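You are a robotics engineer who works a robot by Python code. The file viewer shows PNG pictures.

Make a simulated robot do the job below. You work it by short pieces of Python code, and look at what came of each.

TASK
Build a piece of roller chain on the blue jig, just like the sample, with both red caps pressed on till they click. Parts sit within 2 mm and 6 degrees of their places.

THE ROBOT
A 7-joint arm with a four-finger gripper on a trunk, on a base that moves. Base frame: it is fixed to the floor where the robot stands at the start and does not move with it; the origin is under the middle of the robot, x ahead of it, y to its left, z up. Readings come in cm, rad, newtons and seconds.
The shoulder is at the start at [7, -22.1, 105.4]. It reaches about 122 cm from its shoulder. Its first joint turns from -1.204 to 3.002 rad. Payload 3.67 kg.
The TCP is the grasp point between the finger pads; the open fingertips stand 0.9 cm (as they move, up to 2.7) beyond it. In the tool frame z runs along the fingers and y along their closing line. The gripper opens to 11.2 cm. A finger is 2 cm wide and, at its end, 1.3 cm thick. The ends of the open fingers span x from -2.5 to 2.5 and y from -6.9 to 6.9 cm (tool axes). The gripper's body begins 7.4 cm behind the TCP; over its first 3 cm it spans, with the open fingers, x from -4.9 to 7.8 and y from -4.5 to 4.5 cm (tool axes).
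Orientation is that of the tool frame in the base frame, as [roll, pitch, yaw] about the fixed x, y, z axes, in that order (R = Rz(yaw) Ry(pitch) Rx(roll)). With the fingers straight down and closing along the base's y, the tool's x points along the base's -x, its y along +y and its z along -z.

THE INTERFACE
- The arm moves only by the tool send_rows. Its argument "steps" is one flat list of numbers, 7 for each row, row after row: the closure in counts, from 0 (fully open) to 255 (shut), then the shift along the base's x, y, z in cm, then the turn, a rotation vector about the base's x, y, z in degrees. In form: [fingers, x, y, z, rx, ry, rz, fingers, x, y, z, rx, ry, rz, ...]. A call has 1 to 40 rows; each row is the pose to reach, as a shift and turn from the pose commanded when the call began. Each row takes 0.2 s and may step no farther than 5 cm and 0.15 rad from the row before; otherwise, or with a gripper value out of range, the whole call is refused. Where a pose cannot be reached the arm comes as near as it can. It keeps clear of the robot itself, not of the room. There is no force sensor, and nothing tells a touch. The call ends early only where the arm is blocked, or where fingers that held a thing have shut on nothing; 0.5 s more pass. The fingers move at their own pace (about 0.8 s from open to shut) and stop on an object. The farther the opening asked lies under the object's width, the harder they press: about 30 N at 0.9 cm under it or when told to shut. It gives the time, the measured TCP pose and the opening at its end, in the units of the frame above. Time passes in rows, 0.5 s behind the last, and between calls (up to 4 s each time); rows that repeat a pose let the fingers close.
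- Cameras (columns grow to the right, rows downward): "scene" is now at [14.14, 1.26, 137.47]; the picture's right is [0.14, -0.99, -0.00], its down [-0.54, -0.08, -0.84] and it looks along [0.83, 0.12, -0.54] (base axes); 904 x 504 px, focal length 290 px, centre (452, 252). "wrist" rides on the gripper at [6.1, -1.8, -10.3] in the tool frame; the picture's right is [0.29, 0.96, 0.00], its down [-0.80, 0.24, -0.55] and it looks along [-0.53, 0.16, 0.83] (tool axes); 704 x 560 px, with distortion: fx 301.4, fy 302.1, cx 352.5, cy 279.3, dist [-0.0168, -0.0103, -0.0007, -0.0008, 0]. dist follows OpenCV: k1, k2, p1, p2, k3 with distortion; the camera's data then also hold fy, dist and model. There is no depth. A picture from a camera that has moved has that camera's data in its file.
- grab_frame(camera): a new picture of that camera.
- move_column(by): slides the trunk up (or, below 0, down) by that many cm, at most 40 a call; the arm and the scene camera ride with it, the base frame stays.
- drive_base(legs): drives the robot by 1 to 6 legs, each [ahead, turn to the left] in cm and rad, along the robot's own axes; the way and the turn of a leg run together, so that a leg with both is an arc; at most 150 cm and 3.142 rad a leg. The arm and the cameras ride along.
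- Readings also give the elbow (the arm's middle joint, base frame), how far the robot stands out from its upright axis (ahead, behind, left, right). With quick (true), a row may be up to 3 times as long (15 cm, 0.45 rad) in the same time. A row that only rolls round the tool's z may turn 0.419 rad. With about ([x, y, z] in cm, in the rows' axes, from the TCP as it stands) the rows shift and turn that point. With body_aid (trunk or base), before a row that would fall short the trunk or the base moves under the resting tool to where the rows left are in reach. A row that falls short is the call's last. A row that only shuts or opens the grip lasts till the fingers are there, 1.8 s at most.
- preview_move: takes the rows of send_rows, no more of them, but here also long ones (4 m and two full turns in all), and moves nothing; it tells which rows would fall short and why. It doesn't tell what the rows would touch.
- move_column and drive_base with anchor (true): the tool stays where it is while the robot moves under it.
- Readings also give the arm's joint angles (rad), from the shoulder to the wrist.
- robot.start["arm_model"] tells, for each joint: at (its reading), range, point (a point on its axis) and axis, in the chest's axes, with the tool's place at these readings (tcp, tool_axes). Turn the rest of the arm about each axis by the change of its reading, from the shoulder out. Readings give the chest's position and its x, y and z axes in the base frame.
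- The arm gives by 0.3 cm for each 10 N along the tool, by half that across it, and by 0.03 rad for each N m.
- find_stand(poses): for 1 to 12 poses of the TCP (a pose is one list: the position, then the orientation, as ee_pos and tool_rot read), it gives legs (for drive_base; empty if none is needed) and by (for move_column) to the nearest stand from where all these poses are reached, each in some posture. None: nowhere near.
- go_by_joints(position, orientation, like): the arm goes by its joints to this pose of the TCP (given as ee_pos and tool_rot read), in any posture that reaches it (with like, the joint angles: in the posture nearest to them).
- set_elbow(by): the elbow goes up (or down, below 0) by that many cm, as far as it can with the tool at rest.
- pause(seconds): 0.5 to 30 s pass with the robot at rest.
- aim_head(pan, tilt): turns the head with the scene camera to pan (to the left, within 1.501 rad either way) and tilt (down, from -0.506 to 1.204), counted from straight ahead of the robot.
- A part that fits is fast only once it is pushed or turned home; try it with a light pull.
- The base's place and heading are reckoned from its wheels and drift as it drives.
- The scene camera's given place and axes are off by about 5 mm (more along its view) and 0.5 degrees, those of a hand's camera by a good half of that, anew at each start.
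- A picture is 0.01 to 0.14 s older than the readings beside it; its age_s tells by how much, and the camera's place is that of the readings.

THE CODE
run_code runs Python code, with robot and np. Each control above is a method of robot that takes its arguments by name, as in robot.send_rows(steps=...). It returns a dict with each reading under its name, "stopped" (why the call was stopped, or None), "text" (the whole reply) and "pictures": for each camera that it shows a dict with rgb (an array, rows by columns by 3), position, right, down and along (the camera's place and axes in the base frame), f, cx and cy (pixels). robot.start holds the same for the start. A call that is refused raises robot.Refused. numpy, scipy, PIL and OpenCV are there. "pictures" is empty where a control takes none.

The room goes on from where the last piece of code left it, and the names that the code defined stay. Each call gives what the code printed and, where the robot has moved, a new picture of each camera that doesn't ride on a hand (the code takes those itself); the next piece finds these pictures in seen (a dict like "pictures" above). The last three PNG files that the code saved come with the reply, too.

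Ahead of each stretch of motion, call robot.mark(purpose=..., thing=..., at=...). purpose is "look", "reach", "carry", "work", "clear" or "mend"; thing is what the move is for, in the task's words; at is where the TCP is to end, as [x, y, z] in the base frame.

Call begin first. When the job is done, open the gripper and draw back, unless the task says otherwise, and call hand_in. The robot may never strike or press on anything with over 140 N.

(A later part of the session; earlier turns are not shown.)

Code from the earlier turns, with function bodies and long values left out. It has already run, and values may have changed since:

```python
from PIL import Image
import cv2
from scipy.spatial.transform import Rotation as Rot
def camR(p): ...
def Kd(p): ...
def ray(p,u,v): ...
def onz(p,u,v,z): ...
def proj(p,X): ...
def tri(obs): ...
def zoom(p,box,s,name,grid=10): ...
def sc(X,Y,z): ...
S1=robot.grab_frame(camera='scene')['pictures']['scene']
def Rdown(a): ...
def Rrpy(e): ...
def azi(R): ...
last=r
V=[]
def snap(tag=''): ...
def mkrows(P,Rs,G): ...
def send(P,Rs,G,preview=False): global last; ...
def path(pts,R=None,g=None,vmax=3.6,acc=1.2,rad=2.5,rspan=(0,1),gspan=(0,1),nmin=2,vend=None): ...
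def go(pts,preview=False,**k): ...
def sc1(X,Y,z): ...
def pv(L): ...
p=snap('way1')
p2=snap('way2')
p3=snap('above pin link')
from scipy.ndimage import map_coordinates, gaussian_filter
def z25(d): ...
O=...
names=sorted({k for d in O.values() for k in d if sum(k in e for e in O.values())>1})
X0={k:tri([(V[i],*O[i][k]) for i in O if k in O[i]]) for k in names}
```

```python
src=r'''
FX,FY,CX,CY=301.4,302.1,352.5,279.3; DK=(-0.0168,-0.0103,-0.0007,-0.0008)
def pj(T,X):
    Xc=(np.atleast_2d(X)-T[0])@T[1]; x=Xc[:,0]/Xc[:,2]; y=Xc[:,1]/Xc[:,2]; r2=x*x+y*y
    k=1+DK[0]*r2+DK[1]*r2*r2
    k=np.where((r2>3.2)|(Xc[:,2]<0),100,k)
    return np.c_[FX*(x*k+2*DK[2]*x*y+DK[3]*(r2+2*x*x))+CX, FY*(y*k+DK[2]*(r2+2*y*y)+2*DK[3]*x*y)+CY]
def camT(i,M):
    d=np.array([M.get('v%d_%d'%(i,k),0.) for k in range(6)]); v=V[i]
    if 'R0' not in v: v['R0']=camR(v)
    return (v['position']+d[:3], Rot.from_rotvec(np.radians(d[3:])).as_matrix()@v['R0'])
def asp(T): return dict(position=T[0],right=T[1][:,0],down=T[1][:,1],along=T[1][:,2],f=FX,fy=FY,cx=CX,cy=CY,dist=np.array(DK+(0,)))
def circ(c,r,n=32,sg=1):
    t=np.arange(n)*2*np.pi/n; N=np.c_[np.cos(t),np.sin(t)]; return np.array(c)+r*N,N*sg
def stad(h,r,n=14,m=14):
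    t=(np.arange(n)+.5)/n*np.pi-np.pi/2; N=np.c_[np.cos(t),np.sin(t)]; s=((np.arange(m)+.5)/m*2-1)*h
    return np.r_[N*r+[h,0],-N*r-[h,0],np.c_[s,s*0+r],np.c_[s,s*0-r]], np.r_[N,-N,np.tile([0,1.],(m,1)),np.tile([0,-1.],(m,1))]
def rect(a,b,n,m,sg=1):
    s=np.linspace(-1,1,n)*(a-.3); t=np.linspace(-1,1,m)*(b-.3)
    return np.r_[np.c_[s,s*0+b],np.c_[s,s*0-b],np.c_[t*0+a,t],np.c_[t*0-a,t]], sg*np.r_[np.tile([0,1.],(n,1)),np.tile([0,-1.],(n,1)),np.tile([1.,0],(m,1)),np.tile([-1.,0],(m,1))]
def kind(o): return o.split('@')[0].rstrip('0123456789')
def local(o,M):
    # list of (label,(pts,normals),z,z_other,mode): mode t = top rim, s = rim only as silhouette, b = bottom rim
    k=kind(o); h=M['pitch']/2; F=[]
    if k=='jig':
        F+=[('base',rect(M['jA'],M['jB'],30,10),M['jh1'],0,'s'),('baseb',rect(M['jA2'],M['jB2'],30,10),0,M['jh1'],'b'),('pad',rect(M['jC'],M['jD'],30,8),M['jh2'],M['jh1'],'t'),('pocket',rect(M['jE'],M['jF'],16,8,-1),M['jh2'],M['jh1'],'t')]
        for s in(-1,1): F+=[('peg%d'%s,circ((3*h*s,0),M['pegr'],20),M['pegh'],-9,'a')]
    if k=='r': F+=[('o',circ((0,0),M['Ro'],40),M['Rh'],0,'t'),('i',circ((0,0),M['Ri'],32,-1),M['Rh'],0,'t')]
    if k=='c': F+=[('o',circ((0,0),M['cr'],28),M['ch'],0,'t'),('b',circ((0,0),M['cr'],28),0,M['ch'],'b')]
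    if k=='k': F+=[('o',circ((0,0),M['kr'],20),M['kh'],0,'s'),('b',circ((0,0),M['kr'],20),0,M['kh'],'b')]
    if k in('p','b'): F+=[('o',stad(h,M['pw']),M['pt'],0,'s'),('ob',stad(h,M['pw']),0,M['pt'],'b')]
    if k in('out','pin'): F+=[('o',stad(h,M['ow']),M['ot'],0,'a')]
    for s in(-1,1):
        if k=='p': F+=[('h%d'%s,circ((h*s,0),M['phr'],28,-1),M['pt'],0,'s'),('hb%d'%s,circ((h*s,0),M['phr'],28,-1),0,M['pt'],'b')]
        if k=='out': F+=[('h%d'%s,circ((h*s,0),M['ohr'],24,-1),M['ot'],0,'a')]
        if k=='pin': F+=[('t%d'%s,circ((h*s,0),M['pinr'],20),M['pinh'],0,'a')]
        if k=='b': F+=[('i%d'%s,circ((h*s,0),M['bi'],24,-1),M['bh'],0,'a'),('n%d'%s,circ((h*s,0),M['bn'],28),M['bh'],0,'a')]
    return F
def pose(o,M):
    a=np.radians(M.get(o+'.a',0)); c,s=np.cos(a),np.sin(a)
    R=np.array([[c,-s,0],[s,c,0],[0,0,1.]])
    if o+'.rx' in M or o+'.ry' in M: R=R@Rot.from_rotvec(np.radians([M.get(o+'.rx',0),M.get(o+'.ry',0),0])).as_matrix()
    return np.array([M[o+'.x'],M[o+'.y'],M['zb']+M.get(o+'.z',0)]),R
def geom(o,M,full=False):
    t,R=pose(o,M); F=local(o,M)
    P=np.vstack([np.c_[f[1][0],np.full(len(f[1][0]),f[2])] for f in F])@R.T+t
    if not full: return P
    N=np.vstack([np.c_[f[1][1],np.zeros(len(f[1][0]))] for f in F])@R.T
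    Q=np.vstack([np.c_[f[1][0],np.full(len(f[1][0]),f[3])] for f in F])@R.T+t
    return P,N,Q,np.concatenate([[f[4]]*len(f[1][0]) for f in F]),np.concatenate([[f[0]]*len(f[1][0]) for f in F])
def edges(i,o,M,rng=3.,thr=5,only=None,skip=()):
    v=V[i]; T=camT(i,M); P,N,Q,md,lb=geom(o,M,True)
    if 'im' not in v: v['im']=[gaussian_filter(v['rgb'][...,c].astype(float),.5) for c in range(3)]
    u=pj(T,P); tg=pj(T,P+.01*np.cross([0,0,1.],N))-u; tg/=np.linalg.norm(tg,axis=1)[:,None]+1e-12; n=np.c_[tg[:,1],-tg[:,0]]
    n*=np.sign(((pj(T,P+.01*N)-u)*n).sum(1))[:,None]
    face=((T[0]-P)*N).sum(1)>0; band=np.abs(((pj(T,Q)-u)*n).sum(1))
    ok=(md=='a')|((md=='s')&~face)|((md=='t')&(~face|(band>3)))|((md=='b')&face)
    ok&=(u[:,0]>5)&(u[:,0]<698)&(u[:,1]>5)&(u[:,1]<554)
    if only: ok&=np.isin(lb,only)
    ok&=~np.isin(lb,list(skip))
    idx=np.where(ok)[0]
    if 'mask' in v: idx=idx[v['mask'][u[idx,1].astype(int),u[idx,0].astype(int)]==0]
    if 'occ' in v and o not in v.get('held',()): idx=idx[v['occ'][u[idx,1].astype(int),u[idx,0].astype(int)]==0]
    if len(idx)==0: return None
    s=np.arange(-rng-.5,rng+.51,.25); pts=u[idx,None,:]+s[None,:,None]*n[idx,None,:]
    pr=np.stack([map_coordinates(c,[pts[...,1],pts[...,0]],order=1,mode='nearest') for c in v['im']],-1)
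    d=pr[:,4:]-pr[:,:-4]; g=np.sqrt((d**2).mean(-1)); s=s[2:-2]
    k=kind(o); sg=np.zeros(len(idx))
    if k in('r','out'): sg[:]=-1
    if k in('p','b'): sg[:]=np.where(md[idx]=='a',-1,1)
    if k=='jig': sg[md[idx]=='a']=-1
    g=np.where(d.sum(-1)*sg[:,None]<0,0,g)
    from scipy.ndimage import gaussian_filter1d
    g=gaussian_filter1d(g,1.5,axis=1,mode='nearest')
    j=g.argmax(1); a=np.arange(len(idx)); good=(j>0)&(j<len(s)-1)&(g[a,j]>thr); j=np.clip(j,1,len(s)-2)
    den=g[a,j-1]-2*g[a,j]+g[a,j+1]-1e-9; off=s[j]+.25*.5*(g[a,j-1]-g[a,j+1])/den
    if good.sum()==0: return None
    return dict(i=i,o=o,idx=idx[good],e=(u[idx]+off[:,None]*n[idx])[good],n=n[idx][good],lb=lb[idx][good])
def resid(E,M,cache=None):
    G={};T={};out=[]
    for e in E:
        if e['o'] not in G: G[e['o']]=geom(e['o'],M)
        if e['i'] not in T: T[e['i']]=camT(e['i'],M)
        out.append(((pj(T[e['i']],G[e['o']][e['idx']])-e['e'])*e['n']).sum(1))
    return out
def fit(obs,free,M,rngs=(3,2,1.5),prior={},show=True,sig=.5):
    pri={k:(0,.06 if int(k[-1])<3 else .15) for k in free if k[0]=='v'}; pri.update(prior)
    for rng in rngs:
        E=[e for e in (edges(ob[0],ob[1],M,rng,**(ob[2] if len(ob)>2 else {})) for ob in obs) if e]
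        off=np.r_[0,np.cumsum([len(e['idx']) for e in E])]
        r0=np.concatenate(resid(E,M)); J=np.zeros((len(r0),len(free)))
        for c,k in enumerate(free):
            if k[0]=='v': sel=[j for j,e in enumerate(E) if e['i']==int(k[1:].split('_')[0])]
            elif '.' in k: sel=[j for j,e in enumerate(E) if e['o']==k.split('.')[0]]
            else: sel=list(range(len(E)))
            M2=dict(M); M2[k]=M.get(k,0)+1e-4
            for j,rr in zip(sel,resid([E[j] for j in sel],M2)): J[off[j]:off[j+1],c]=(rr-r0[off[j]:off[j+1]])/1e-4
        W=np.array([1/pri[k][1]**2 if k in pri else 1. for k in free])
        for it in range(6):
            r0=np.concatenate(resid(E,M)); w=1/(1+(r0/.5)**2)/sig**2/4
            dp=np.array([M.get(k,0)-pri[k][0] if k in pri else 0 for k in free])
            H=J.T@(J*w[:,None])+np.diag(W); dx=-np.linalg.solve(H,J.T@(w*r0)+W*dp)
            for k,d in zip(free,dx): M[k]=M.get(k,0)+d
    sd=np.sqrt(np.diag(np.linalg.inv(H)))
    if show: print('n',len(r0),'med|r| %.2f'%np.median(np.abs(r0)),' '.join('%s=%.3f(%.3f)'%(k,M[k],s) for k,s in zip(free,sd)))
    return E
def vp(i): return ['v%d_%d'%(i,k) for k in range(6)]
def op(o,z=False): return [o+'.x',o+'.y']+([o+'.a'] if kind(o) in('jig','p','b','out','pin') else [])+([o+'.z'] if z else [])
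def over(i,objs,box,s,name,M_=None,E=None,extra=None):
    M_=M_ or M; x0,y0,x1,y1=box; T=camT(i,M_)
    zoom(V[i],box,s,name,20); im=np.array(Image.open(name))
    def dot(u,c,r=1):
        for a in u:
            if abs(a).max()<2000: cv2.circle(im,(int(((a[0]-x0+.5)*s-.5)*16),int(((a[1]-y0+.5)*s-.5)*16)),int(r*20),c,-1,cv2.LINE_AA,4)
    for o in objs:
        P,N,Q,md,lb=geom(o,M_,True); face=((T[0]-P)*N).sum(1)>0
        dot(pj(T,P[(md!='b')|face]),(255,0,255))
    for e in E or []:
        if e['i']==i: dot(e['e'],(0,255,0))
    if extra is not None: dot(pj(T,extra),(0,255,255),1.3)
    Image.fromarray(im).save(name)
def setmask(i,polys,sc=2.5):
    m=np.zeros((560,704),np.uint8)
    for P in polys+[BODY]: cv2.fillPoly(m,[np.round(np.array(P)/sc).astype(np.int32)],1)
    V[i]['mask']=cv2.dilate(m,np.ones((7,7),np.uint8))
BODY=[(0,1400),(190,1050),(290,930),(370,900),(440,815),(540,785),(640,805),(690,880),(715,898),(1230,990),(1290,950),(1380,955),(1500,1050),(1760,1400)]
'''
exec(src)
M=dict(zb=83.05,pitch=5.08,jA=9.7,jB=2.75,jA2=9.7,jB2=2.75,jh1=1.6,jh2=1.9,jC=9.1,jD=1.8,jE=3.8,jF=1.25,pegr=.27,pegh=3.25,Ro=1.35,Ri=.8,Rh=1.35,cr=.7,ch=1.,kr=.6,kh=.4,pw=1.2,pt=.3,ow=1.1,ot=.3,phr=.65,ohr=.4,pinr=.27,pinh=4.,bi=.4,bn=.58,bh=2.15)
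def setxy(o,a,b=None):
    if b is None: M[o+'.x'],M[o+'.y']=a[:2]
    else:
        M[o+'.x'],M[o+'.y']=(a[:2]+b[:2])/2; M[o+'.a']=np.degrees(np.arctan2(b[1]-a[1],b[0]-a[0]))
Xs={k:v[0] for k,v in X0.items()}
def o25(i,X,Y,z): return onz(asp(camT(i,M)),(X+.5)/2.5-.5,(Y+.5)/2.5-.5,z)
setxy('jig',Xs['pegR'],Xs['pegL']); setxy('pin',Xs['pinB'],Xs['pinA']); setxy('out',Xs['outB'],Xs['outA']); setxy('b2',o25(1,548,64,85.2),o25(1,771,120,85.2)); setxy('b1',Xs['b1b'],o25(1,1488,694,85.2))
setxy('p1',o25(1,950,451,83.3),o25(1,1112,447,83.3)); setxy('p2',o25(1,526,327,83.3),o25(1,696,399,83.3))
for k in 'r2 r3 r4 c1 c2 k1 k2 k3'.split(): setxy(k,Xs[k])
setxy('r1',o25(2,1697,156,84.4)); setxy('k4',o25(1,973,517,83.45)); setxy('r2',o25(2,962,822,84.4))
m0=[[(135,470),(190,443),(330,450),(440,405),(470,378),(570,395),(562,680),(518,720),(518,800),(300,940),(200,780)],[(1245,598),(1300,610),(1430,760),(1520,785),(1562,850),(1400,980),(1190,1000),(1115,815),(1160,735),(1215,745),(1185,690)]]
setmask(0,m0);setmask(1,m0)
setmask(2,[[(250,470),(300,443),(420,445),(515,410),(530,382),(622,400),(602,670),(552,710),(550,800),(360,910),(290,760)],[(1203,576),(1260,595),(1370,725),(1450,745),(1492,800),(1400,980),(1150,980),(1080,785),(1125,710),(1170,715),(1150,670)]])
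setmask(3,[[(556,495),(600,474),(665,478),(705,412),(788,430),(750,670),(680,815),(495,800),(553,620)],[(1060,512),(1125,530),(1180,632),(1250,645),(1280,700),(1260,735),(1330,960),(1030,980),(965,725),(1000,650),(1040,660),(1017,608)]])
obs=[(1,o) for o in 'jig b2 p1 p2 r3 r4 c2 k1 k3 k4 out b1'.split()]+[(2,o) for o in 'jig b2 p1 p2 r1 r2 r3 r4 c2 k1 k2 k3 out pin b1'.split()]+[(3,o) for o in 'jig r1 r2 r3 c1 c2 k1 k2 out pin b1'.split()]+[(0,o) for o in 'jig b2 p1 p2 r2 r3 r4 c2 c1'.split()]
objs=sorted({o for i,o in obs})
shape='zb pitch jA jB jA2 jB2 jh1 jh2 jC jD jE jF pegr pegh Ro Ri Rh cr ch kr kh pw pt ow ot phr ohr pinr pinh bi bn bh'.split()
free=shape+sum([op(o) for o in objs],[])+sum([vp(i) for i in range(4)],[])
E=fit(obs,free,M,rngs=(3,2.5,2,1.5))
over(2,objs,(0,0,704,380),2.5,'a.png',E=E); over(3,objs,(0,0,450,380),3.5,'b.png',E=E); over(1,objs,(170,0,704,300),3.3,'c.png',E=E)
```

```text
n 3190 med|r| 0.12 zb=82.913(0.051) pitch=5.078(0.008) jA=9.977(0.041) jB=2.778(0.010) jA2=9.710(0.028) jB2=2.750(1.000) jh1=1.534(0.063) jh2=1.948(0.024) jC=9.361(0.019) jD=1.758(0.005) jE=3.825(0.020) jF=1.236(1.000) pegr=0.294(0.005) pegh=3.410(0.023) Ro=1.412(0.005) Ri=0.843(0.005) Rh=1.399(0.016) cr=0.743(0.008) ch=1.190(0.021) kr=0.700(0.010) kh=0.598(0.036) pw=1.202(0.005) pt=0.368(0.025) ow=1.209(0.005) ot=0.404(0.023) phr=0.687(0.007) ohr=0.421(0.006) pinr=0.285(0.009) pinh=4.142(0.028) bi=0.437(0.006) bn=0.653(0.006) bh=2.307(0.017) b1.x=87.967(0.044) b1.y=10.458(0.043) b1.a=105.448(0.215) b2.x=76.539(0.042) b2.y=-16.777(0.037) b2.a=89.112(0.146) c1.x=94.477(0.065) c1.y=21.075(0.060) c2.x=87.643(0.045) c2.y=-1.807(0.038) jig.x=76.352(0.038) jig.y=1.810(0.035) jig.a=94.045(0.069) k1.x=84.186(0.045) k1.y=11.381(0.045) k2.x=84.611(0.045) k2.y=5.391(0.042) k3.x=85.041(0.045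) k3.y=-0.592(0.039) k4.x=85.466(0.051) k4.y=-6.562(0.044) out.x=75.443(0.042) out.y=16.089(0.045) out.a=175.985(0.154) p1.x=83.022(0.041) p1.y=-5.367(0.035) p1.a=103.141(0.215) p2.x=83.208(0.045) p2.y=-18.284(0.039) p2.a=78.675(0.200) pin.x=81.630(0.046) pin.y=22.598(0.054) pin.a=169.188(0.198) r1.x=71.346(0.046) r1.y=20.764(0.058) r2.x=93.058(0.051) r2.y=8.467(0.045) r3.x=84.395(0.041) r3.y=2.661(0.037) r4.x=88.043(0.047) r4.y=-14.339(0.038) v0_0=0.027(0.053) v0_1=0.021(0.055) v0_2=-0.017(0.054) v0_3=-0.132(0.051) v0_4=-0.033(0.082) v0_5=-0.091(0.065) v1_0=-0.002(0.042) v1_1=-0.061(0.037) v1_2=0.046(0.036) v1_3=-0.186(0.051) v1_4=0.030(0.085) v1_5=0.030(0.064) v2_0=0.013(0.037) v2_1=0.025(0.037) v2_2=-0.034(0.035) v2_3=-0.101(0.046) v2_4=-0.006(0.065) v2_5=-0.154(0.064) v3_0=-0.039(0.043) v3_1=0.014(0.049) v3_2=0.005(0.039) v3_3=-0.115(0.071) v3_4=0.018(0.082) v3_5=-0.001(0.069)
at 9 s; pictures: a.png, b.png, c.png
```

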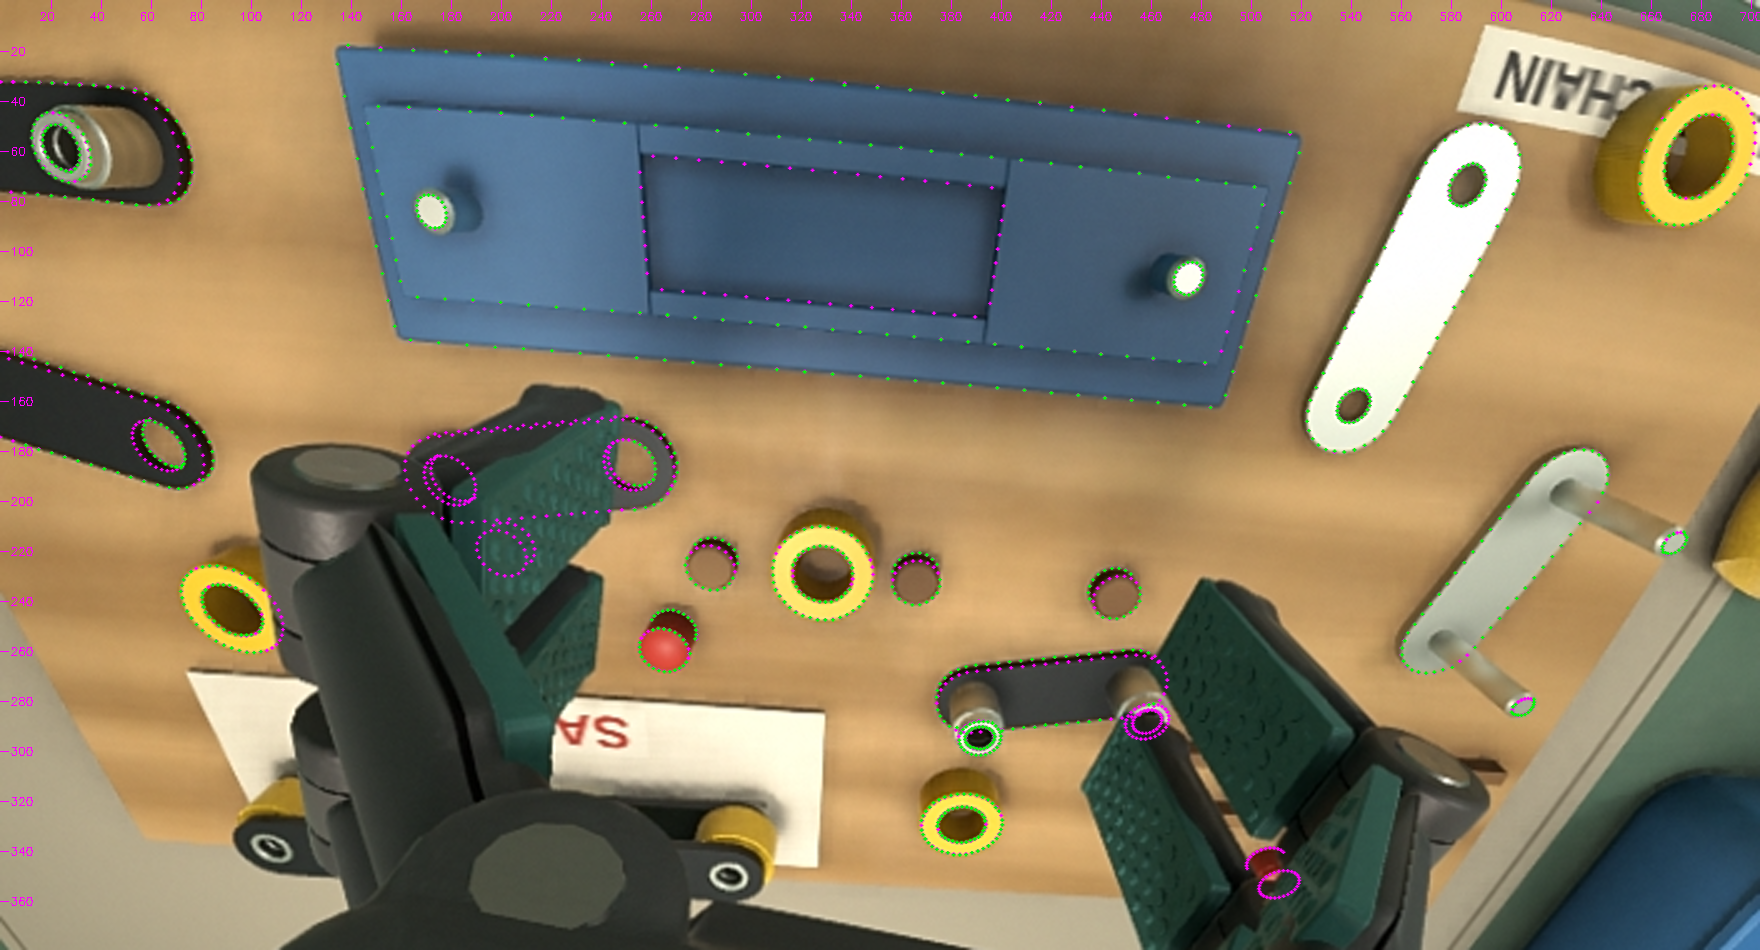

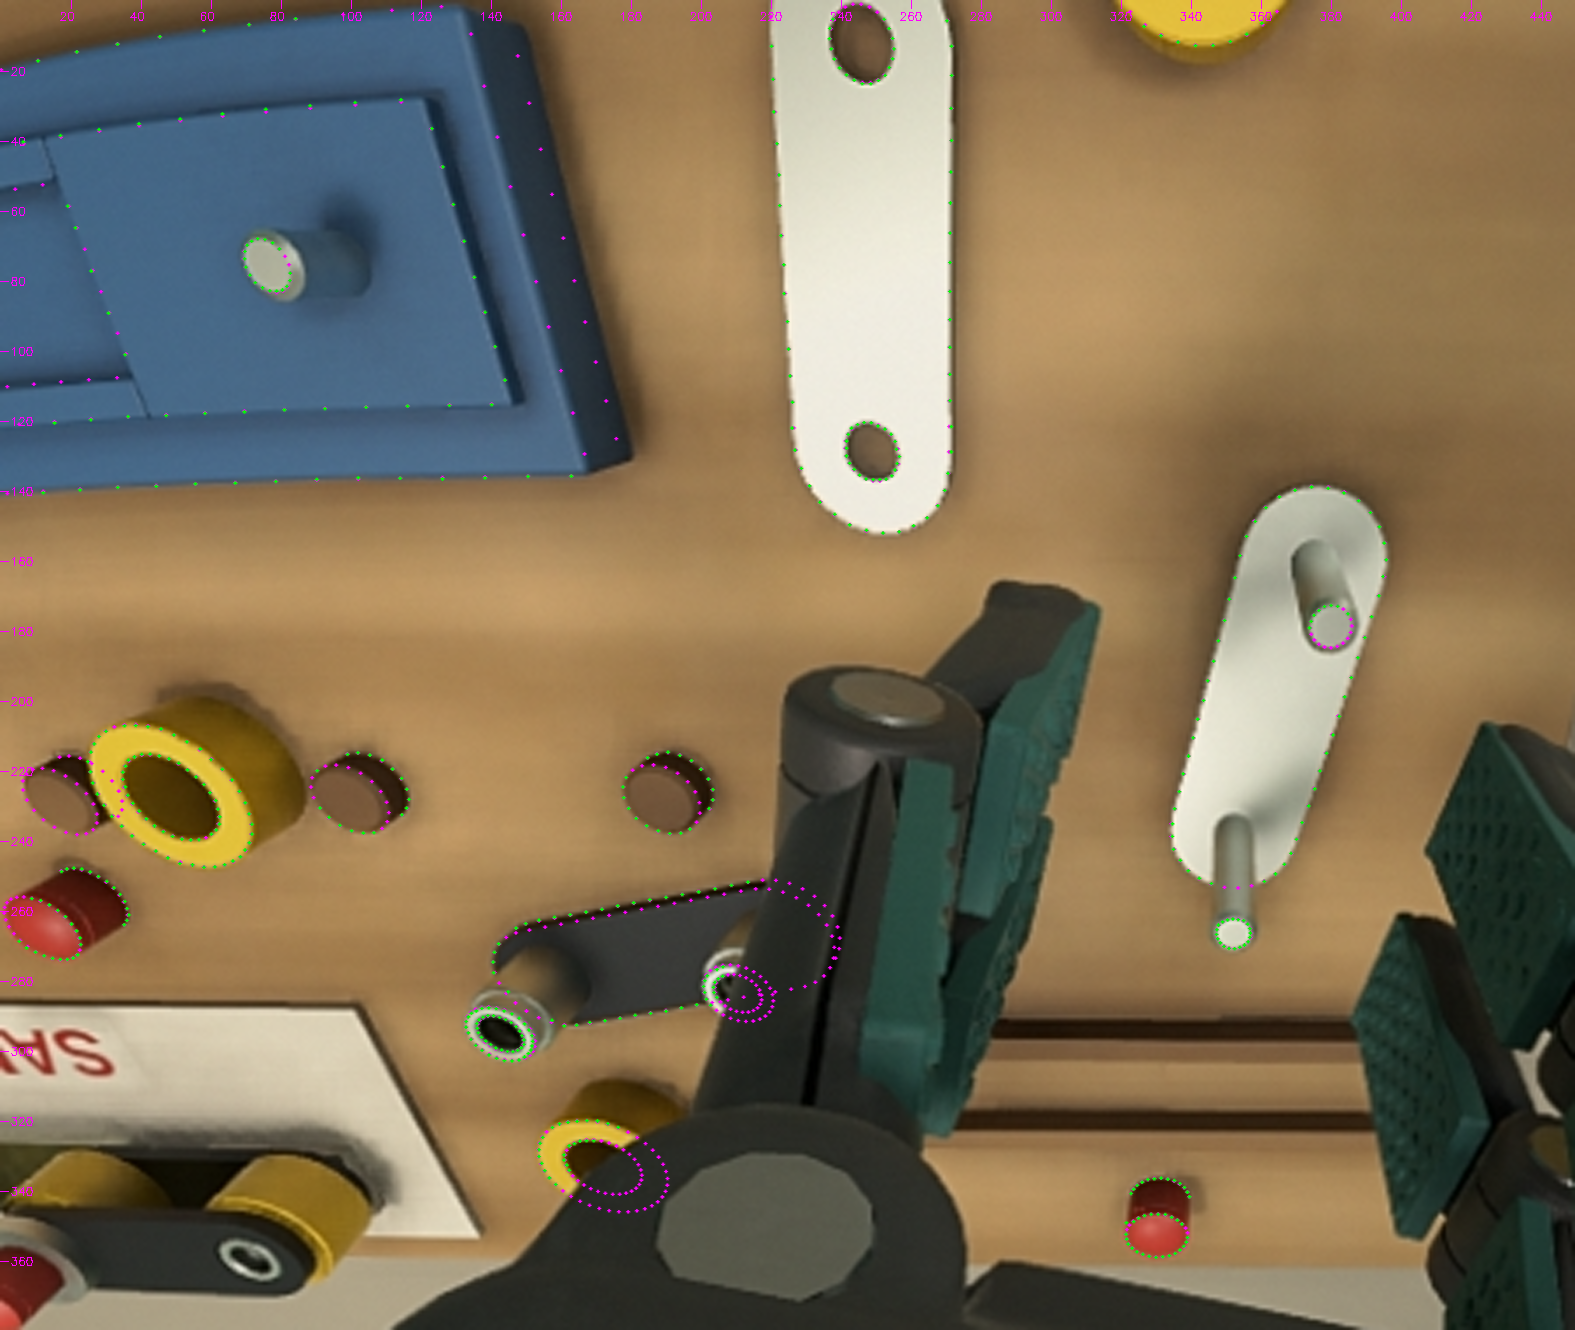

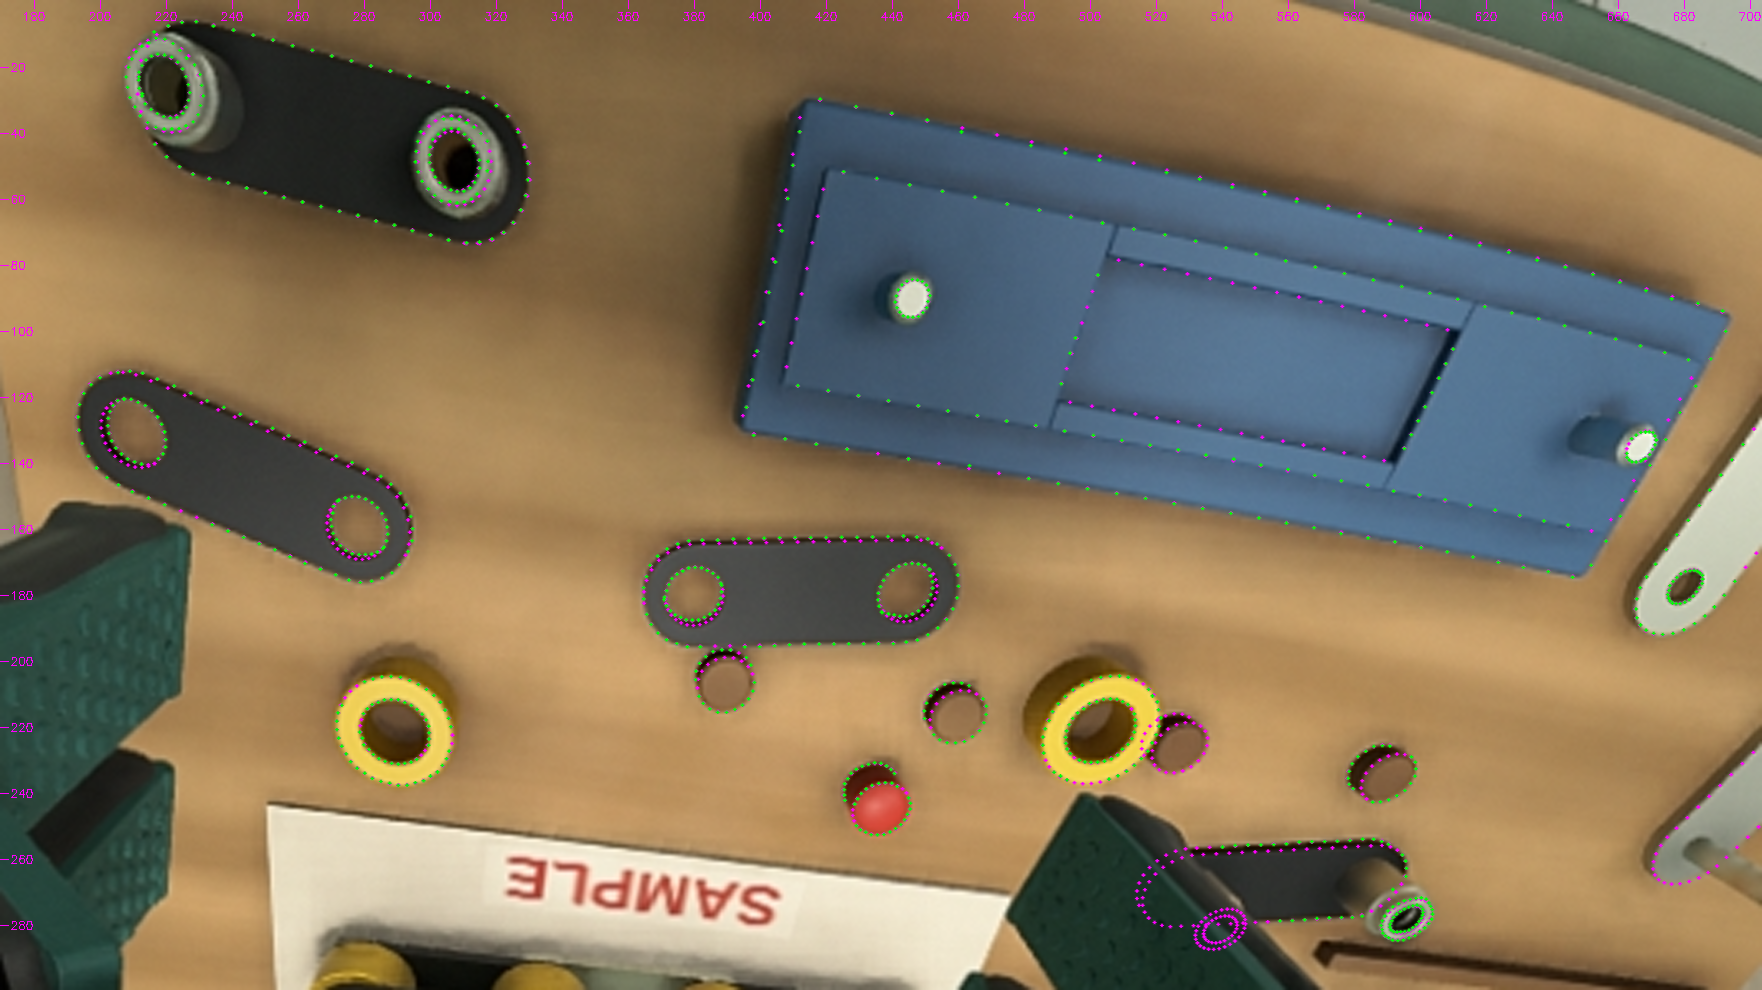

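```python
def zoomb(p,box,s,name,grid=10,gam=.6):
    rgb=(255*(p['rgb']/255.)**gam).astype(np.uint8); zoom(rgb,box,s,name,grid)
zoomb(V[3],(255,155,475,365),7,'a.png')
zoomb(V[1],(430,225,590,405),7,'b.png')
S3=robot.grab_frame(camera='scene')['pictures']['scene']
zoomb(S3,(345,280,435,375),12,'c.png',gam=.8)
```

```text
at 9 s; pictures: a.png, b.png, c.png
```

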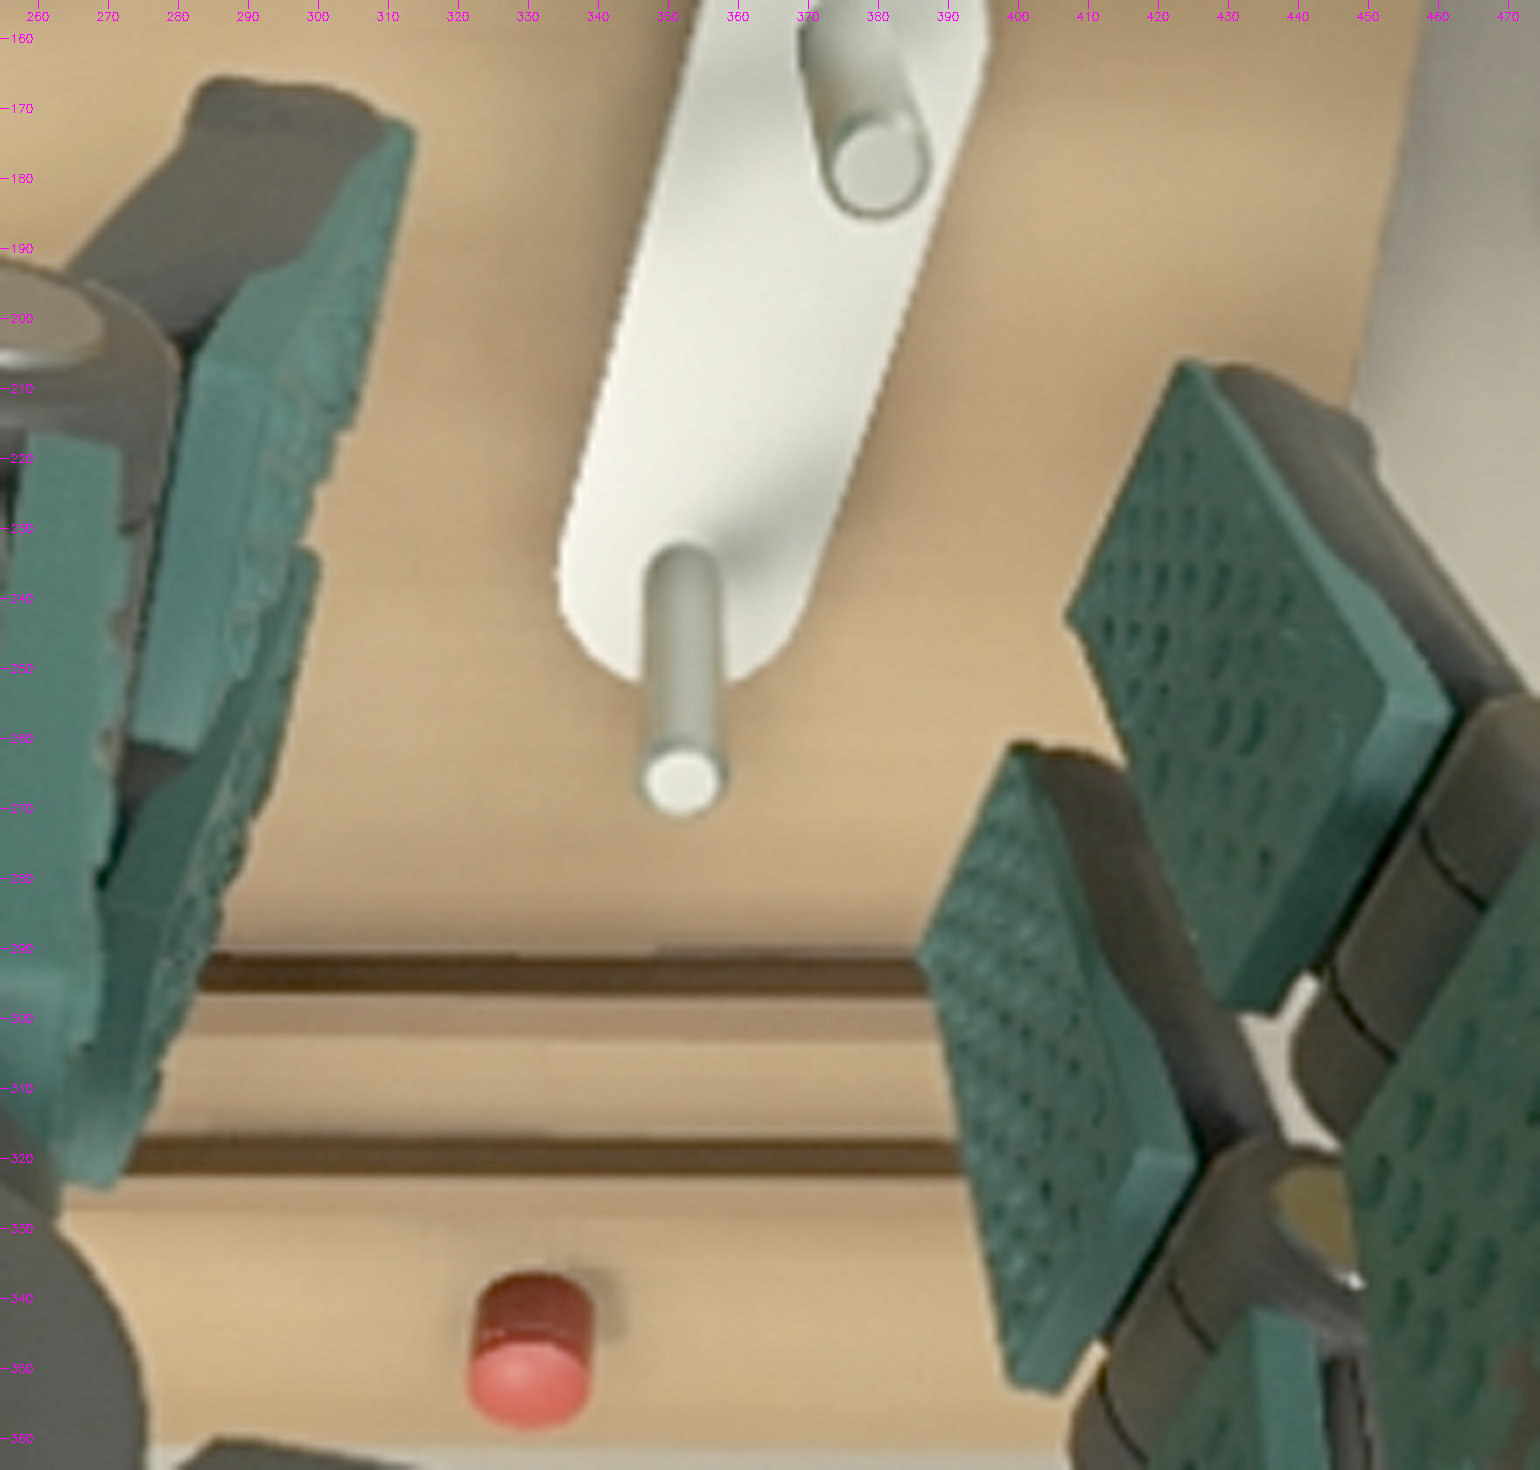

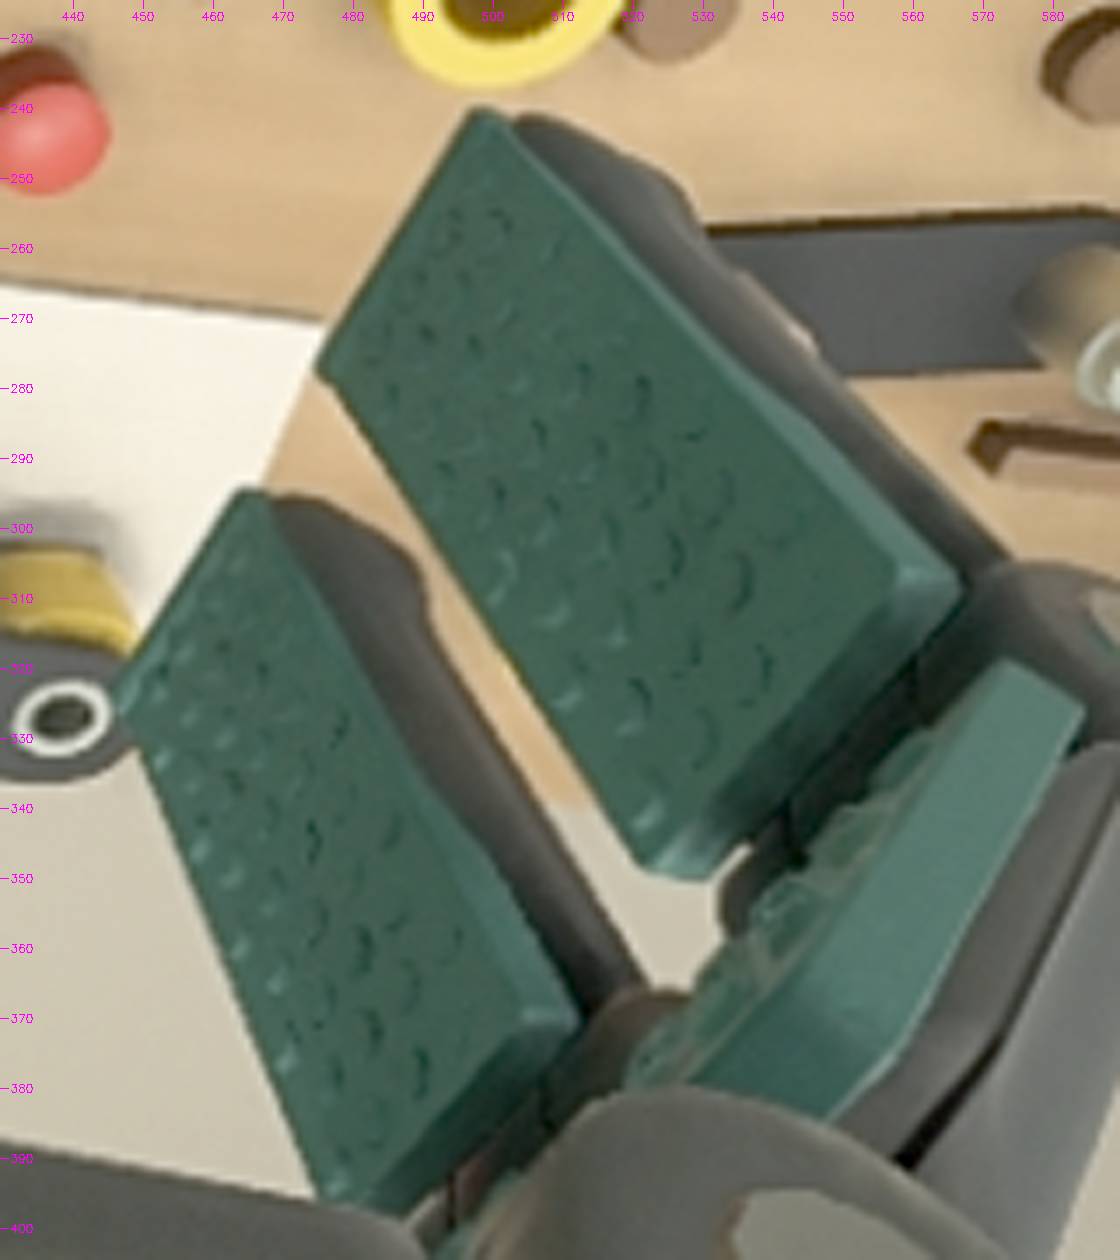

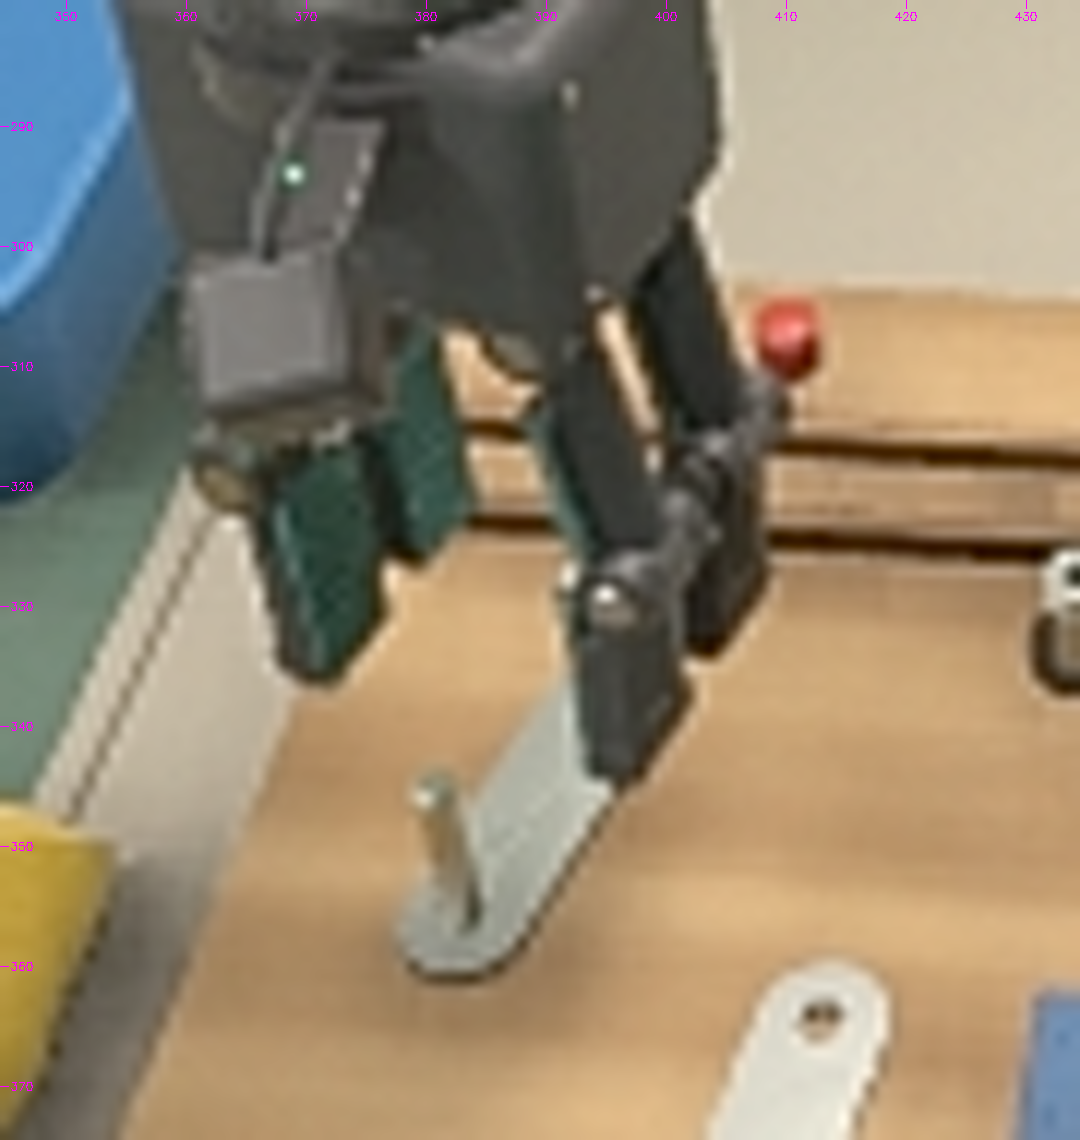

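```python
Rtc=Rot.from_matrix([v['eR'].T@camT(i,M)[1] for i,v in enumerate(V)]).mean().as_matrix()
ttc=np.mean([v['eR'].T@(camT(i,M)[0]-v['ee']) for i,v in enumerate(V)],0)
print(ttc,Rtc)
def zp(L,o,s): return (np.array(L,float)+.5)/s-.5+o
tips={4.99:(zp([(1180,360),(1064,614),(1010,742),(916,950)],(255,155),7),zp([(416,127),(353,428),(322,555),(270,795)],(255,155),7)),
11.2:(zp([(473,108),(316,368),(238,490),(112,712)],(430,225),7),zp([(570,400),(562,525),(557,578),(551,678)],(0,0),2.5))}
pt=asp((ttc,Rtc))
for w_,zs in((11.2,(.7,.9,1.1)),(4.99,(2.3,2.5,2.7))):
    for z in zs:
        a=np.array([onz(pt,*u,z) for u in tips[w_][0]]);b=np.array([onz(pt,*u,z) for u in tips[w_][1]])
        print(w_,z,'+y x',a[:,0],'y',a[:,1],' -y x',b[:,0],'y',b[:,1],'gap',(a-b)[:,1].mean(),'mid',(a+b).mean(0)[:2]/2)
tops=zp([(895,565),(640,868),(520,1015),(325,1203)],(430,225),7)
for z in(-2.4,-2.6,-2.8): print(z,np.array([onz(pt,*u,z) for u in tops]).T[:2])
tops=zp([(1390,695),(1220,1008),(1140,1152),(1008,1386)],(255,155),7)
for z in(-.8,-1,-1.2): print(z,np.array([onz(pt,*u,z) for u in tops]).T[:2])
for i,v in enumerate(V):
    T=camT(i,M); R=T[1]@Rtc.T; t=T[0]-R@ttc
    print('vis-cmd',t-v['cp'],np.degrees(Rot.from_matrix(R@v['cR'].T).as_rotvec()),'vis-read',t-v['ee'],np.degrees(Rot.from_matrix(R@v['eR'].T).as_rotvec()))
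```

```text
[  6.211  -1.822 -10.299] [[ 0.288 -0.798 -0.53 ]
 [ 0.958  0.24   0.159]
 [ 0.    -0.554  0.833]]
11.2 0.7 +y x [ 2.72   0.854 -0.137 -2.124] y [5.344 5.368 5.355 5.44 ]  -y x [ 2.736  0.846 -0.075 -2.023] y [-5.322 -5.31  -5.33  -5.32 ] gap 10.69743907534037 mid [0.35  0.028]
11.2 0.9 +y x [ 2.657  0.756 -0.252 -2.275] y [5.474 5.499 5.486 5.572]  -y x [ 2.673  0.748 -0.189 -2.173] y [-5.386 -5.373 -5.394 -5.384] gap 10.89195603760524 mid [0.243 0.062]
11.2 1.1 +y x [ 2.593  0.659 -0.368 -2.427] y [5.605 5.629 5.616 5.704]  -y x [ 2.61   0.651 -0.303 -2.323] y [-5.45  -5.437 -5.458 -5.447] gap 11.08647299987011 mid [0.136 0.095]
4.99 2.3 +y x [ 2.709  0.884 -0.132 -1.973] y [2.418 2.394 2.411 2.398]  -y x [ 2.717  0.8   -0.114 -2.022] y [-2.415 -2.388 -2.404 -2.393] gap 4.805402773333524 mid [0.359 0.003]
4.99 2.5 +y x [ 2.654  0.799 -0.233 -2.103] y [2.485 2.461 2.478 2.465]  -y x [ 2.661  0.714 -0.215 -2.153] y [-2.424 -2.397 -2.413 -2.403] gap 4.881685194358335 mid [0.266 0.032]
4.99 2.7 +y x [ 2.598  0.714 -0.333 -2.233] y [2.553 2.528 2.545 2.532]  -y x [ 2.606  0.628 -0.315 -2.283] y [-2.433 -2.406 -2.422 -2.412] gap 4.957967615383145 mid [0.173 0.061]
-2.4 [[ 2.164  0.016 -1.202 -3.056]
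 [ 6.624  6.638  6.673  6.483]]
-2.6 [[ 2.266  0.173 -1.015 -2.821]
 [ 6.41   6.424  6.458  6.273]]
-2.8 [[ 2.369  0.33  -0.827 -2.586]
 [ 6.196  6.209  6.243  6.063]]
-0.8 [[ 2.251  0.157 -0.961 -3.041]
 [ 3.138  3.148  3.144  3.127]]
-1 [[ 2.334  0.284 -0.81  -2.846]
 [ 3.034  3.043  3.04   3.023]]
-1.2 [[ 2.418  0.411 -0.659 -2.651]
 [ 2.929  2.938  2.935  2.919]]
vis-cmd [-0.01   0.003  0.007] [-0.036 -0.101 -0.001] vis-read [-0.01   0.003  0.007] [-0.036 -0.101 -0.001]
vis-cmd [-0.066 -0.016 -0.081] [0.063 0.081 0.273] vis-read [ 0.004  0.054 -0.031] [0.024 0.027 0.063]
vis-cmd [-0.107 -0.075  0.022] [ 0.071  0.151 -0.114] vis-read [ 0.073 -0.005  0.002] [ 0.005 -0.071  0.056]
vis-cmd [-0.074  0.023 -0.058] [ 0.083 -0.049  0.259] vis-read [-0.074 -0.047  0.022] [ 0.03   0.138 -0.117]
at 9 s; pictures: none, as the robot has not moved
```

```python
src=src.replace("r2=x*x+y*y\n","r2=x*x+y*y\n    if len(T)>2 and T[2]: return np.c_[289.8*x+451.5,289.8*y+251.5]\n")
src=src.replace(".as_matrix()@v['R0'])",".as_matrix()@v['R0'],'dist' not in v)")
src=src.replace("def asp(T): return dict(","def asp(T): return dict(position=T[0],right=T[1][:,0],down=T[1][:,1],along=T[1][:,2],f=289.8,cx=451.5,cy=251.5) if len(T)>2 and T[2] else dict(")
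exec(src)
M['jA2']=10.0
V.append(dict(S1,tag='scene'))  # index 4
E=fit([(4,o) for o in objs],vp(4),M,rngs=(4,3,2,1.5,1.2),prior={k:(0,.6) for k in vp(4)})
V.append(dict(S1,rgb=S3['rgb'],tag='scene'))  # 5
for k in range(6): M['v5_%d'%k]=M['v4_%d'%k]
E=fit([(5,o) for o in objs if o!='pin'],vp(5),M,rngs=(1.5,1.2),prior={k:(M[k],.05) for k in vp(5)})
def tipsW(i,U,z):
    T=camT(i,M); R=T[1]@Rtc.T; t=T[0]-R@ttc
    return np.array([onz(pt,*u,z) for u in U])@R.T+t
ims=[]
for z in (2.5,2.85,3.2):
    X=tipsW(3,np.vstack(tips[4.99]),z)
    X=np.vstack([np.linspace(X[k],X[k+1],12) for k in(0,2,4,6)])
    over(5,['pin'],(360,312,412,364),12,'a.png',extra=X); ims.append(np.array(Image.open('a.png')))
Image.fromarray(np.hstack(ims)).save('a.png')
```

```text
n 1191 med|r| 0.17 v4_0=-0.414(0.116) v4_1=0.120(0.191) v4_2=0.572(0.109) v4_3=0.265(0.129) v4_4=0.360(0.128) v4_5=0.210(0.092)
n 1097 med|r| 0.18 v5_0=-0.416(0.036) v5_1=0.125(0.038) v5_2=0.542(0.037) v5_3=0.270(0.031) v5_4=0.394(0.032) v5_5=0.214(0.030)
at 9 s; pictures: a.png
```

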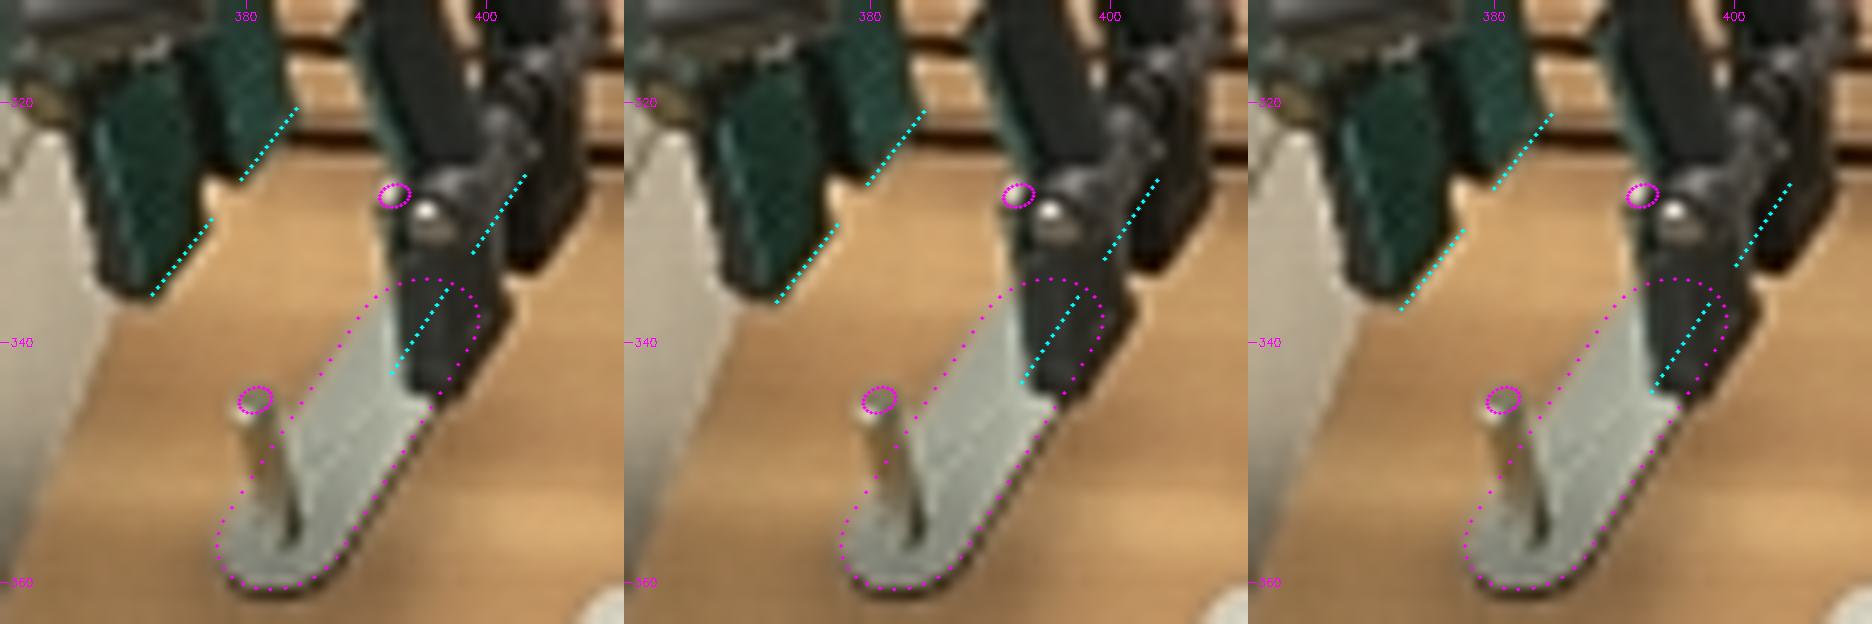

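```python
GC=np.array([0.15,0.06,2.87])
def toolT(i):
    T=camT(i,M); R=T[1]@Rtc.T; return T[0]-R@ttc,R
def fingermask(i,wd=None,dil=5):
    v=V[i]; wd=v['wd'] if wd is None else wd; h=wd/2
    zt=GC[2]-(6.5-np.sqrt(6.5**2-(h-1.11)**2)); m=np.zeros((560,704),np.uint8)
    for s in(-1,1):
        for xa,xb in((.5,2.5),(-2.5,-.5)):
            for prof in ([(h,zt),(h+1.3,zt),(h+1.9,zt-4.3),(h+.15,zt-4.3)],[(h+.6,zt-3.9),(h+2.15,zt-3.9),(h+2.15,zt-5.2),(h+.6,zt-5.2)],[(h+.15,zt-5),(h+2.1,zt-5),(3.1,-7.2),(1.2,-7.2)]):
                X=np.array([[x+GC[0],s*y+GC[1],z] for x in(xa,xb) for y,z in prof])
                cv2.fillConvexPoly(m,cv2.convexHull(np.round(pj((ttc,Rtc),X)).astype(np.int32)),1)
    cv2.fillPoly(m,[np.round(np.array(BODY)/2.5).astype(np.int32)],1)
    v['mask']=cv2.dilate(m,np.ones((dil,dil),np.uint8))
def rep(i):
    t,R=toolT(i); v=V[i]
    print('view',i,'tool',t,'az %.2f'%azi(R),'vis-cmd',t-v['cp'],np.degrees(Rot.from_matrix(R@v['cR'].T).as_rotvec()),'vis-read',t-v['ee'],np.degrees(Rot.from_matrix(R@v['eR'].T).as_rotvec()),'grip centre',t+R@GC-[0,0,M['zb']])
def look(tag,static,rngs=(5,3,2,1.5)):
    snap(tag); i=len(V)-1; v=V[i]; fingermask(i)
    t=(v['ee']+v['eR']@ttc-v['position'])/2; rr=np.degrees(Rot.from_matrix(v['eR']@Rtc@camR(v).T).as_rotvec())/2
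    for k in range(6): M['v%d_%d'%(i,k)]=np.r_[t,rr][k]
    v['static']=[(i,o) if isinstance(o,str) else (i,)+tuple(o) for o in static]
    v['pri']={k:(M[k],.08 if j<3 else .12) for j,k in enumerate(vp(i))}
    E=fit(v['static'],vp(i),M,rngs=rngs,prior=v['pri']); rep(i)
    return i,E
loose=set(objs)
R_=Rdown(M['pin.a']); tgt=np.array([M['pin.x'],M['pin.y'],M['zb']+.10])-R_@GC
go([tgt+[0,0,2.5],tgt],R=R_,g=176,acc=.8,rspan=(0,.6),gspan=(0,.7))
i,E=look('at pin link',loose)
over(i,loose,(0,0,704,400),2.5,'a.png',E=E)
```

```text
rows 6 t 10.3 stopped None | cmd [81.767 22.511 85.883] ee [81.84, 22.41, 86.18] d [ 0.073 -0.101  0.297] rot err deg [ 0.09  -0.017 -0.108] az 169.08 g 176.0 w 3.42 q [2.487, -0.25, 0.771, 1.866, -0.464, -0.688, 1.323]
n 331 med|r| 0.15 v6_0=-0.058(0.016) v6_1=-0.056(0.016) v6_2=0.075(0.014) v6_3=0.043(0.063) v6_4=0.061(0.058) v6_5=-0.084(0.033)
view 6 tool [81.733 22.495 86.166] az 169.12 vis-cmd [-0.033 -0.016  0.283] [ 0.028  0.01  -0.067] vis-read [-0.107  0.085 -0.014] [-0.062  0.027  0.041] grip centre [81.597 22.584  0.383]
at 10 s; pictures: scene, a.png
```

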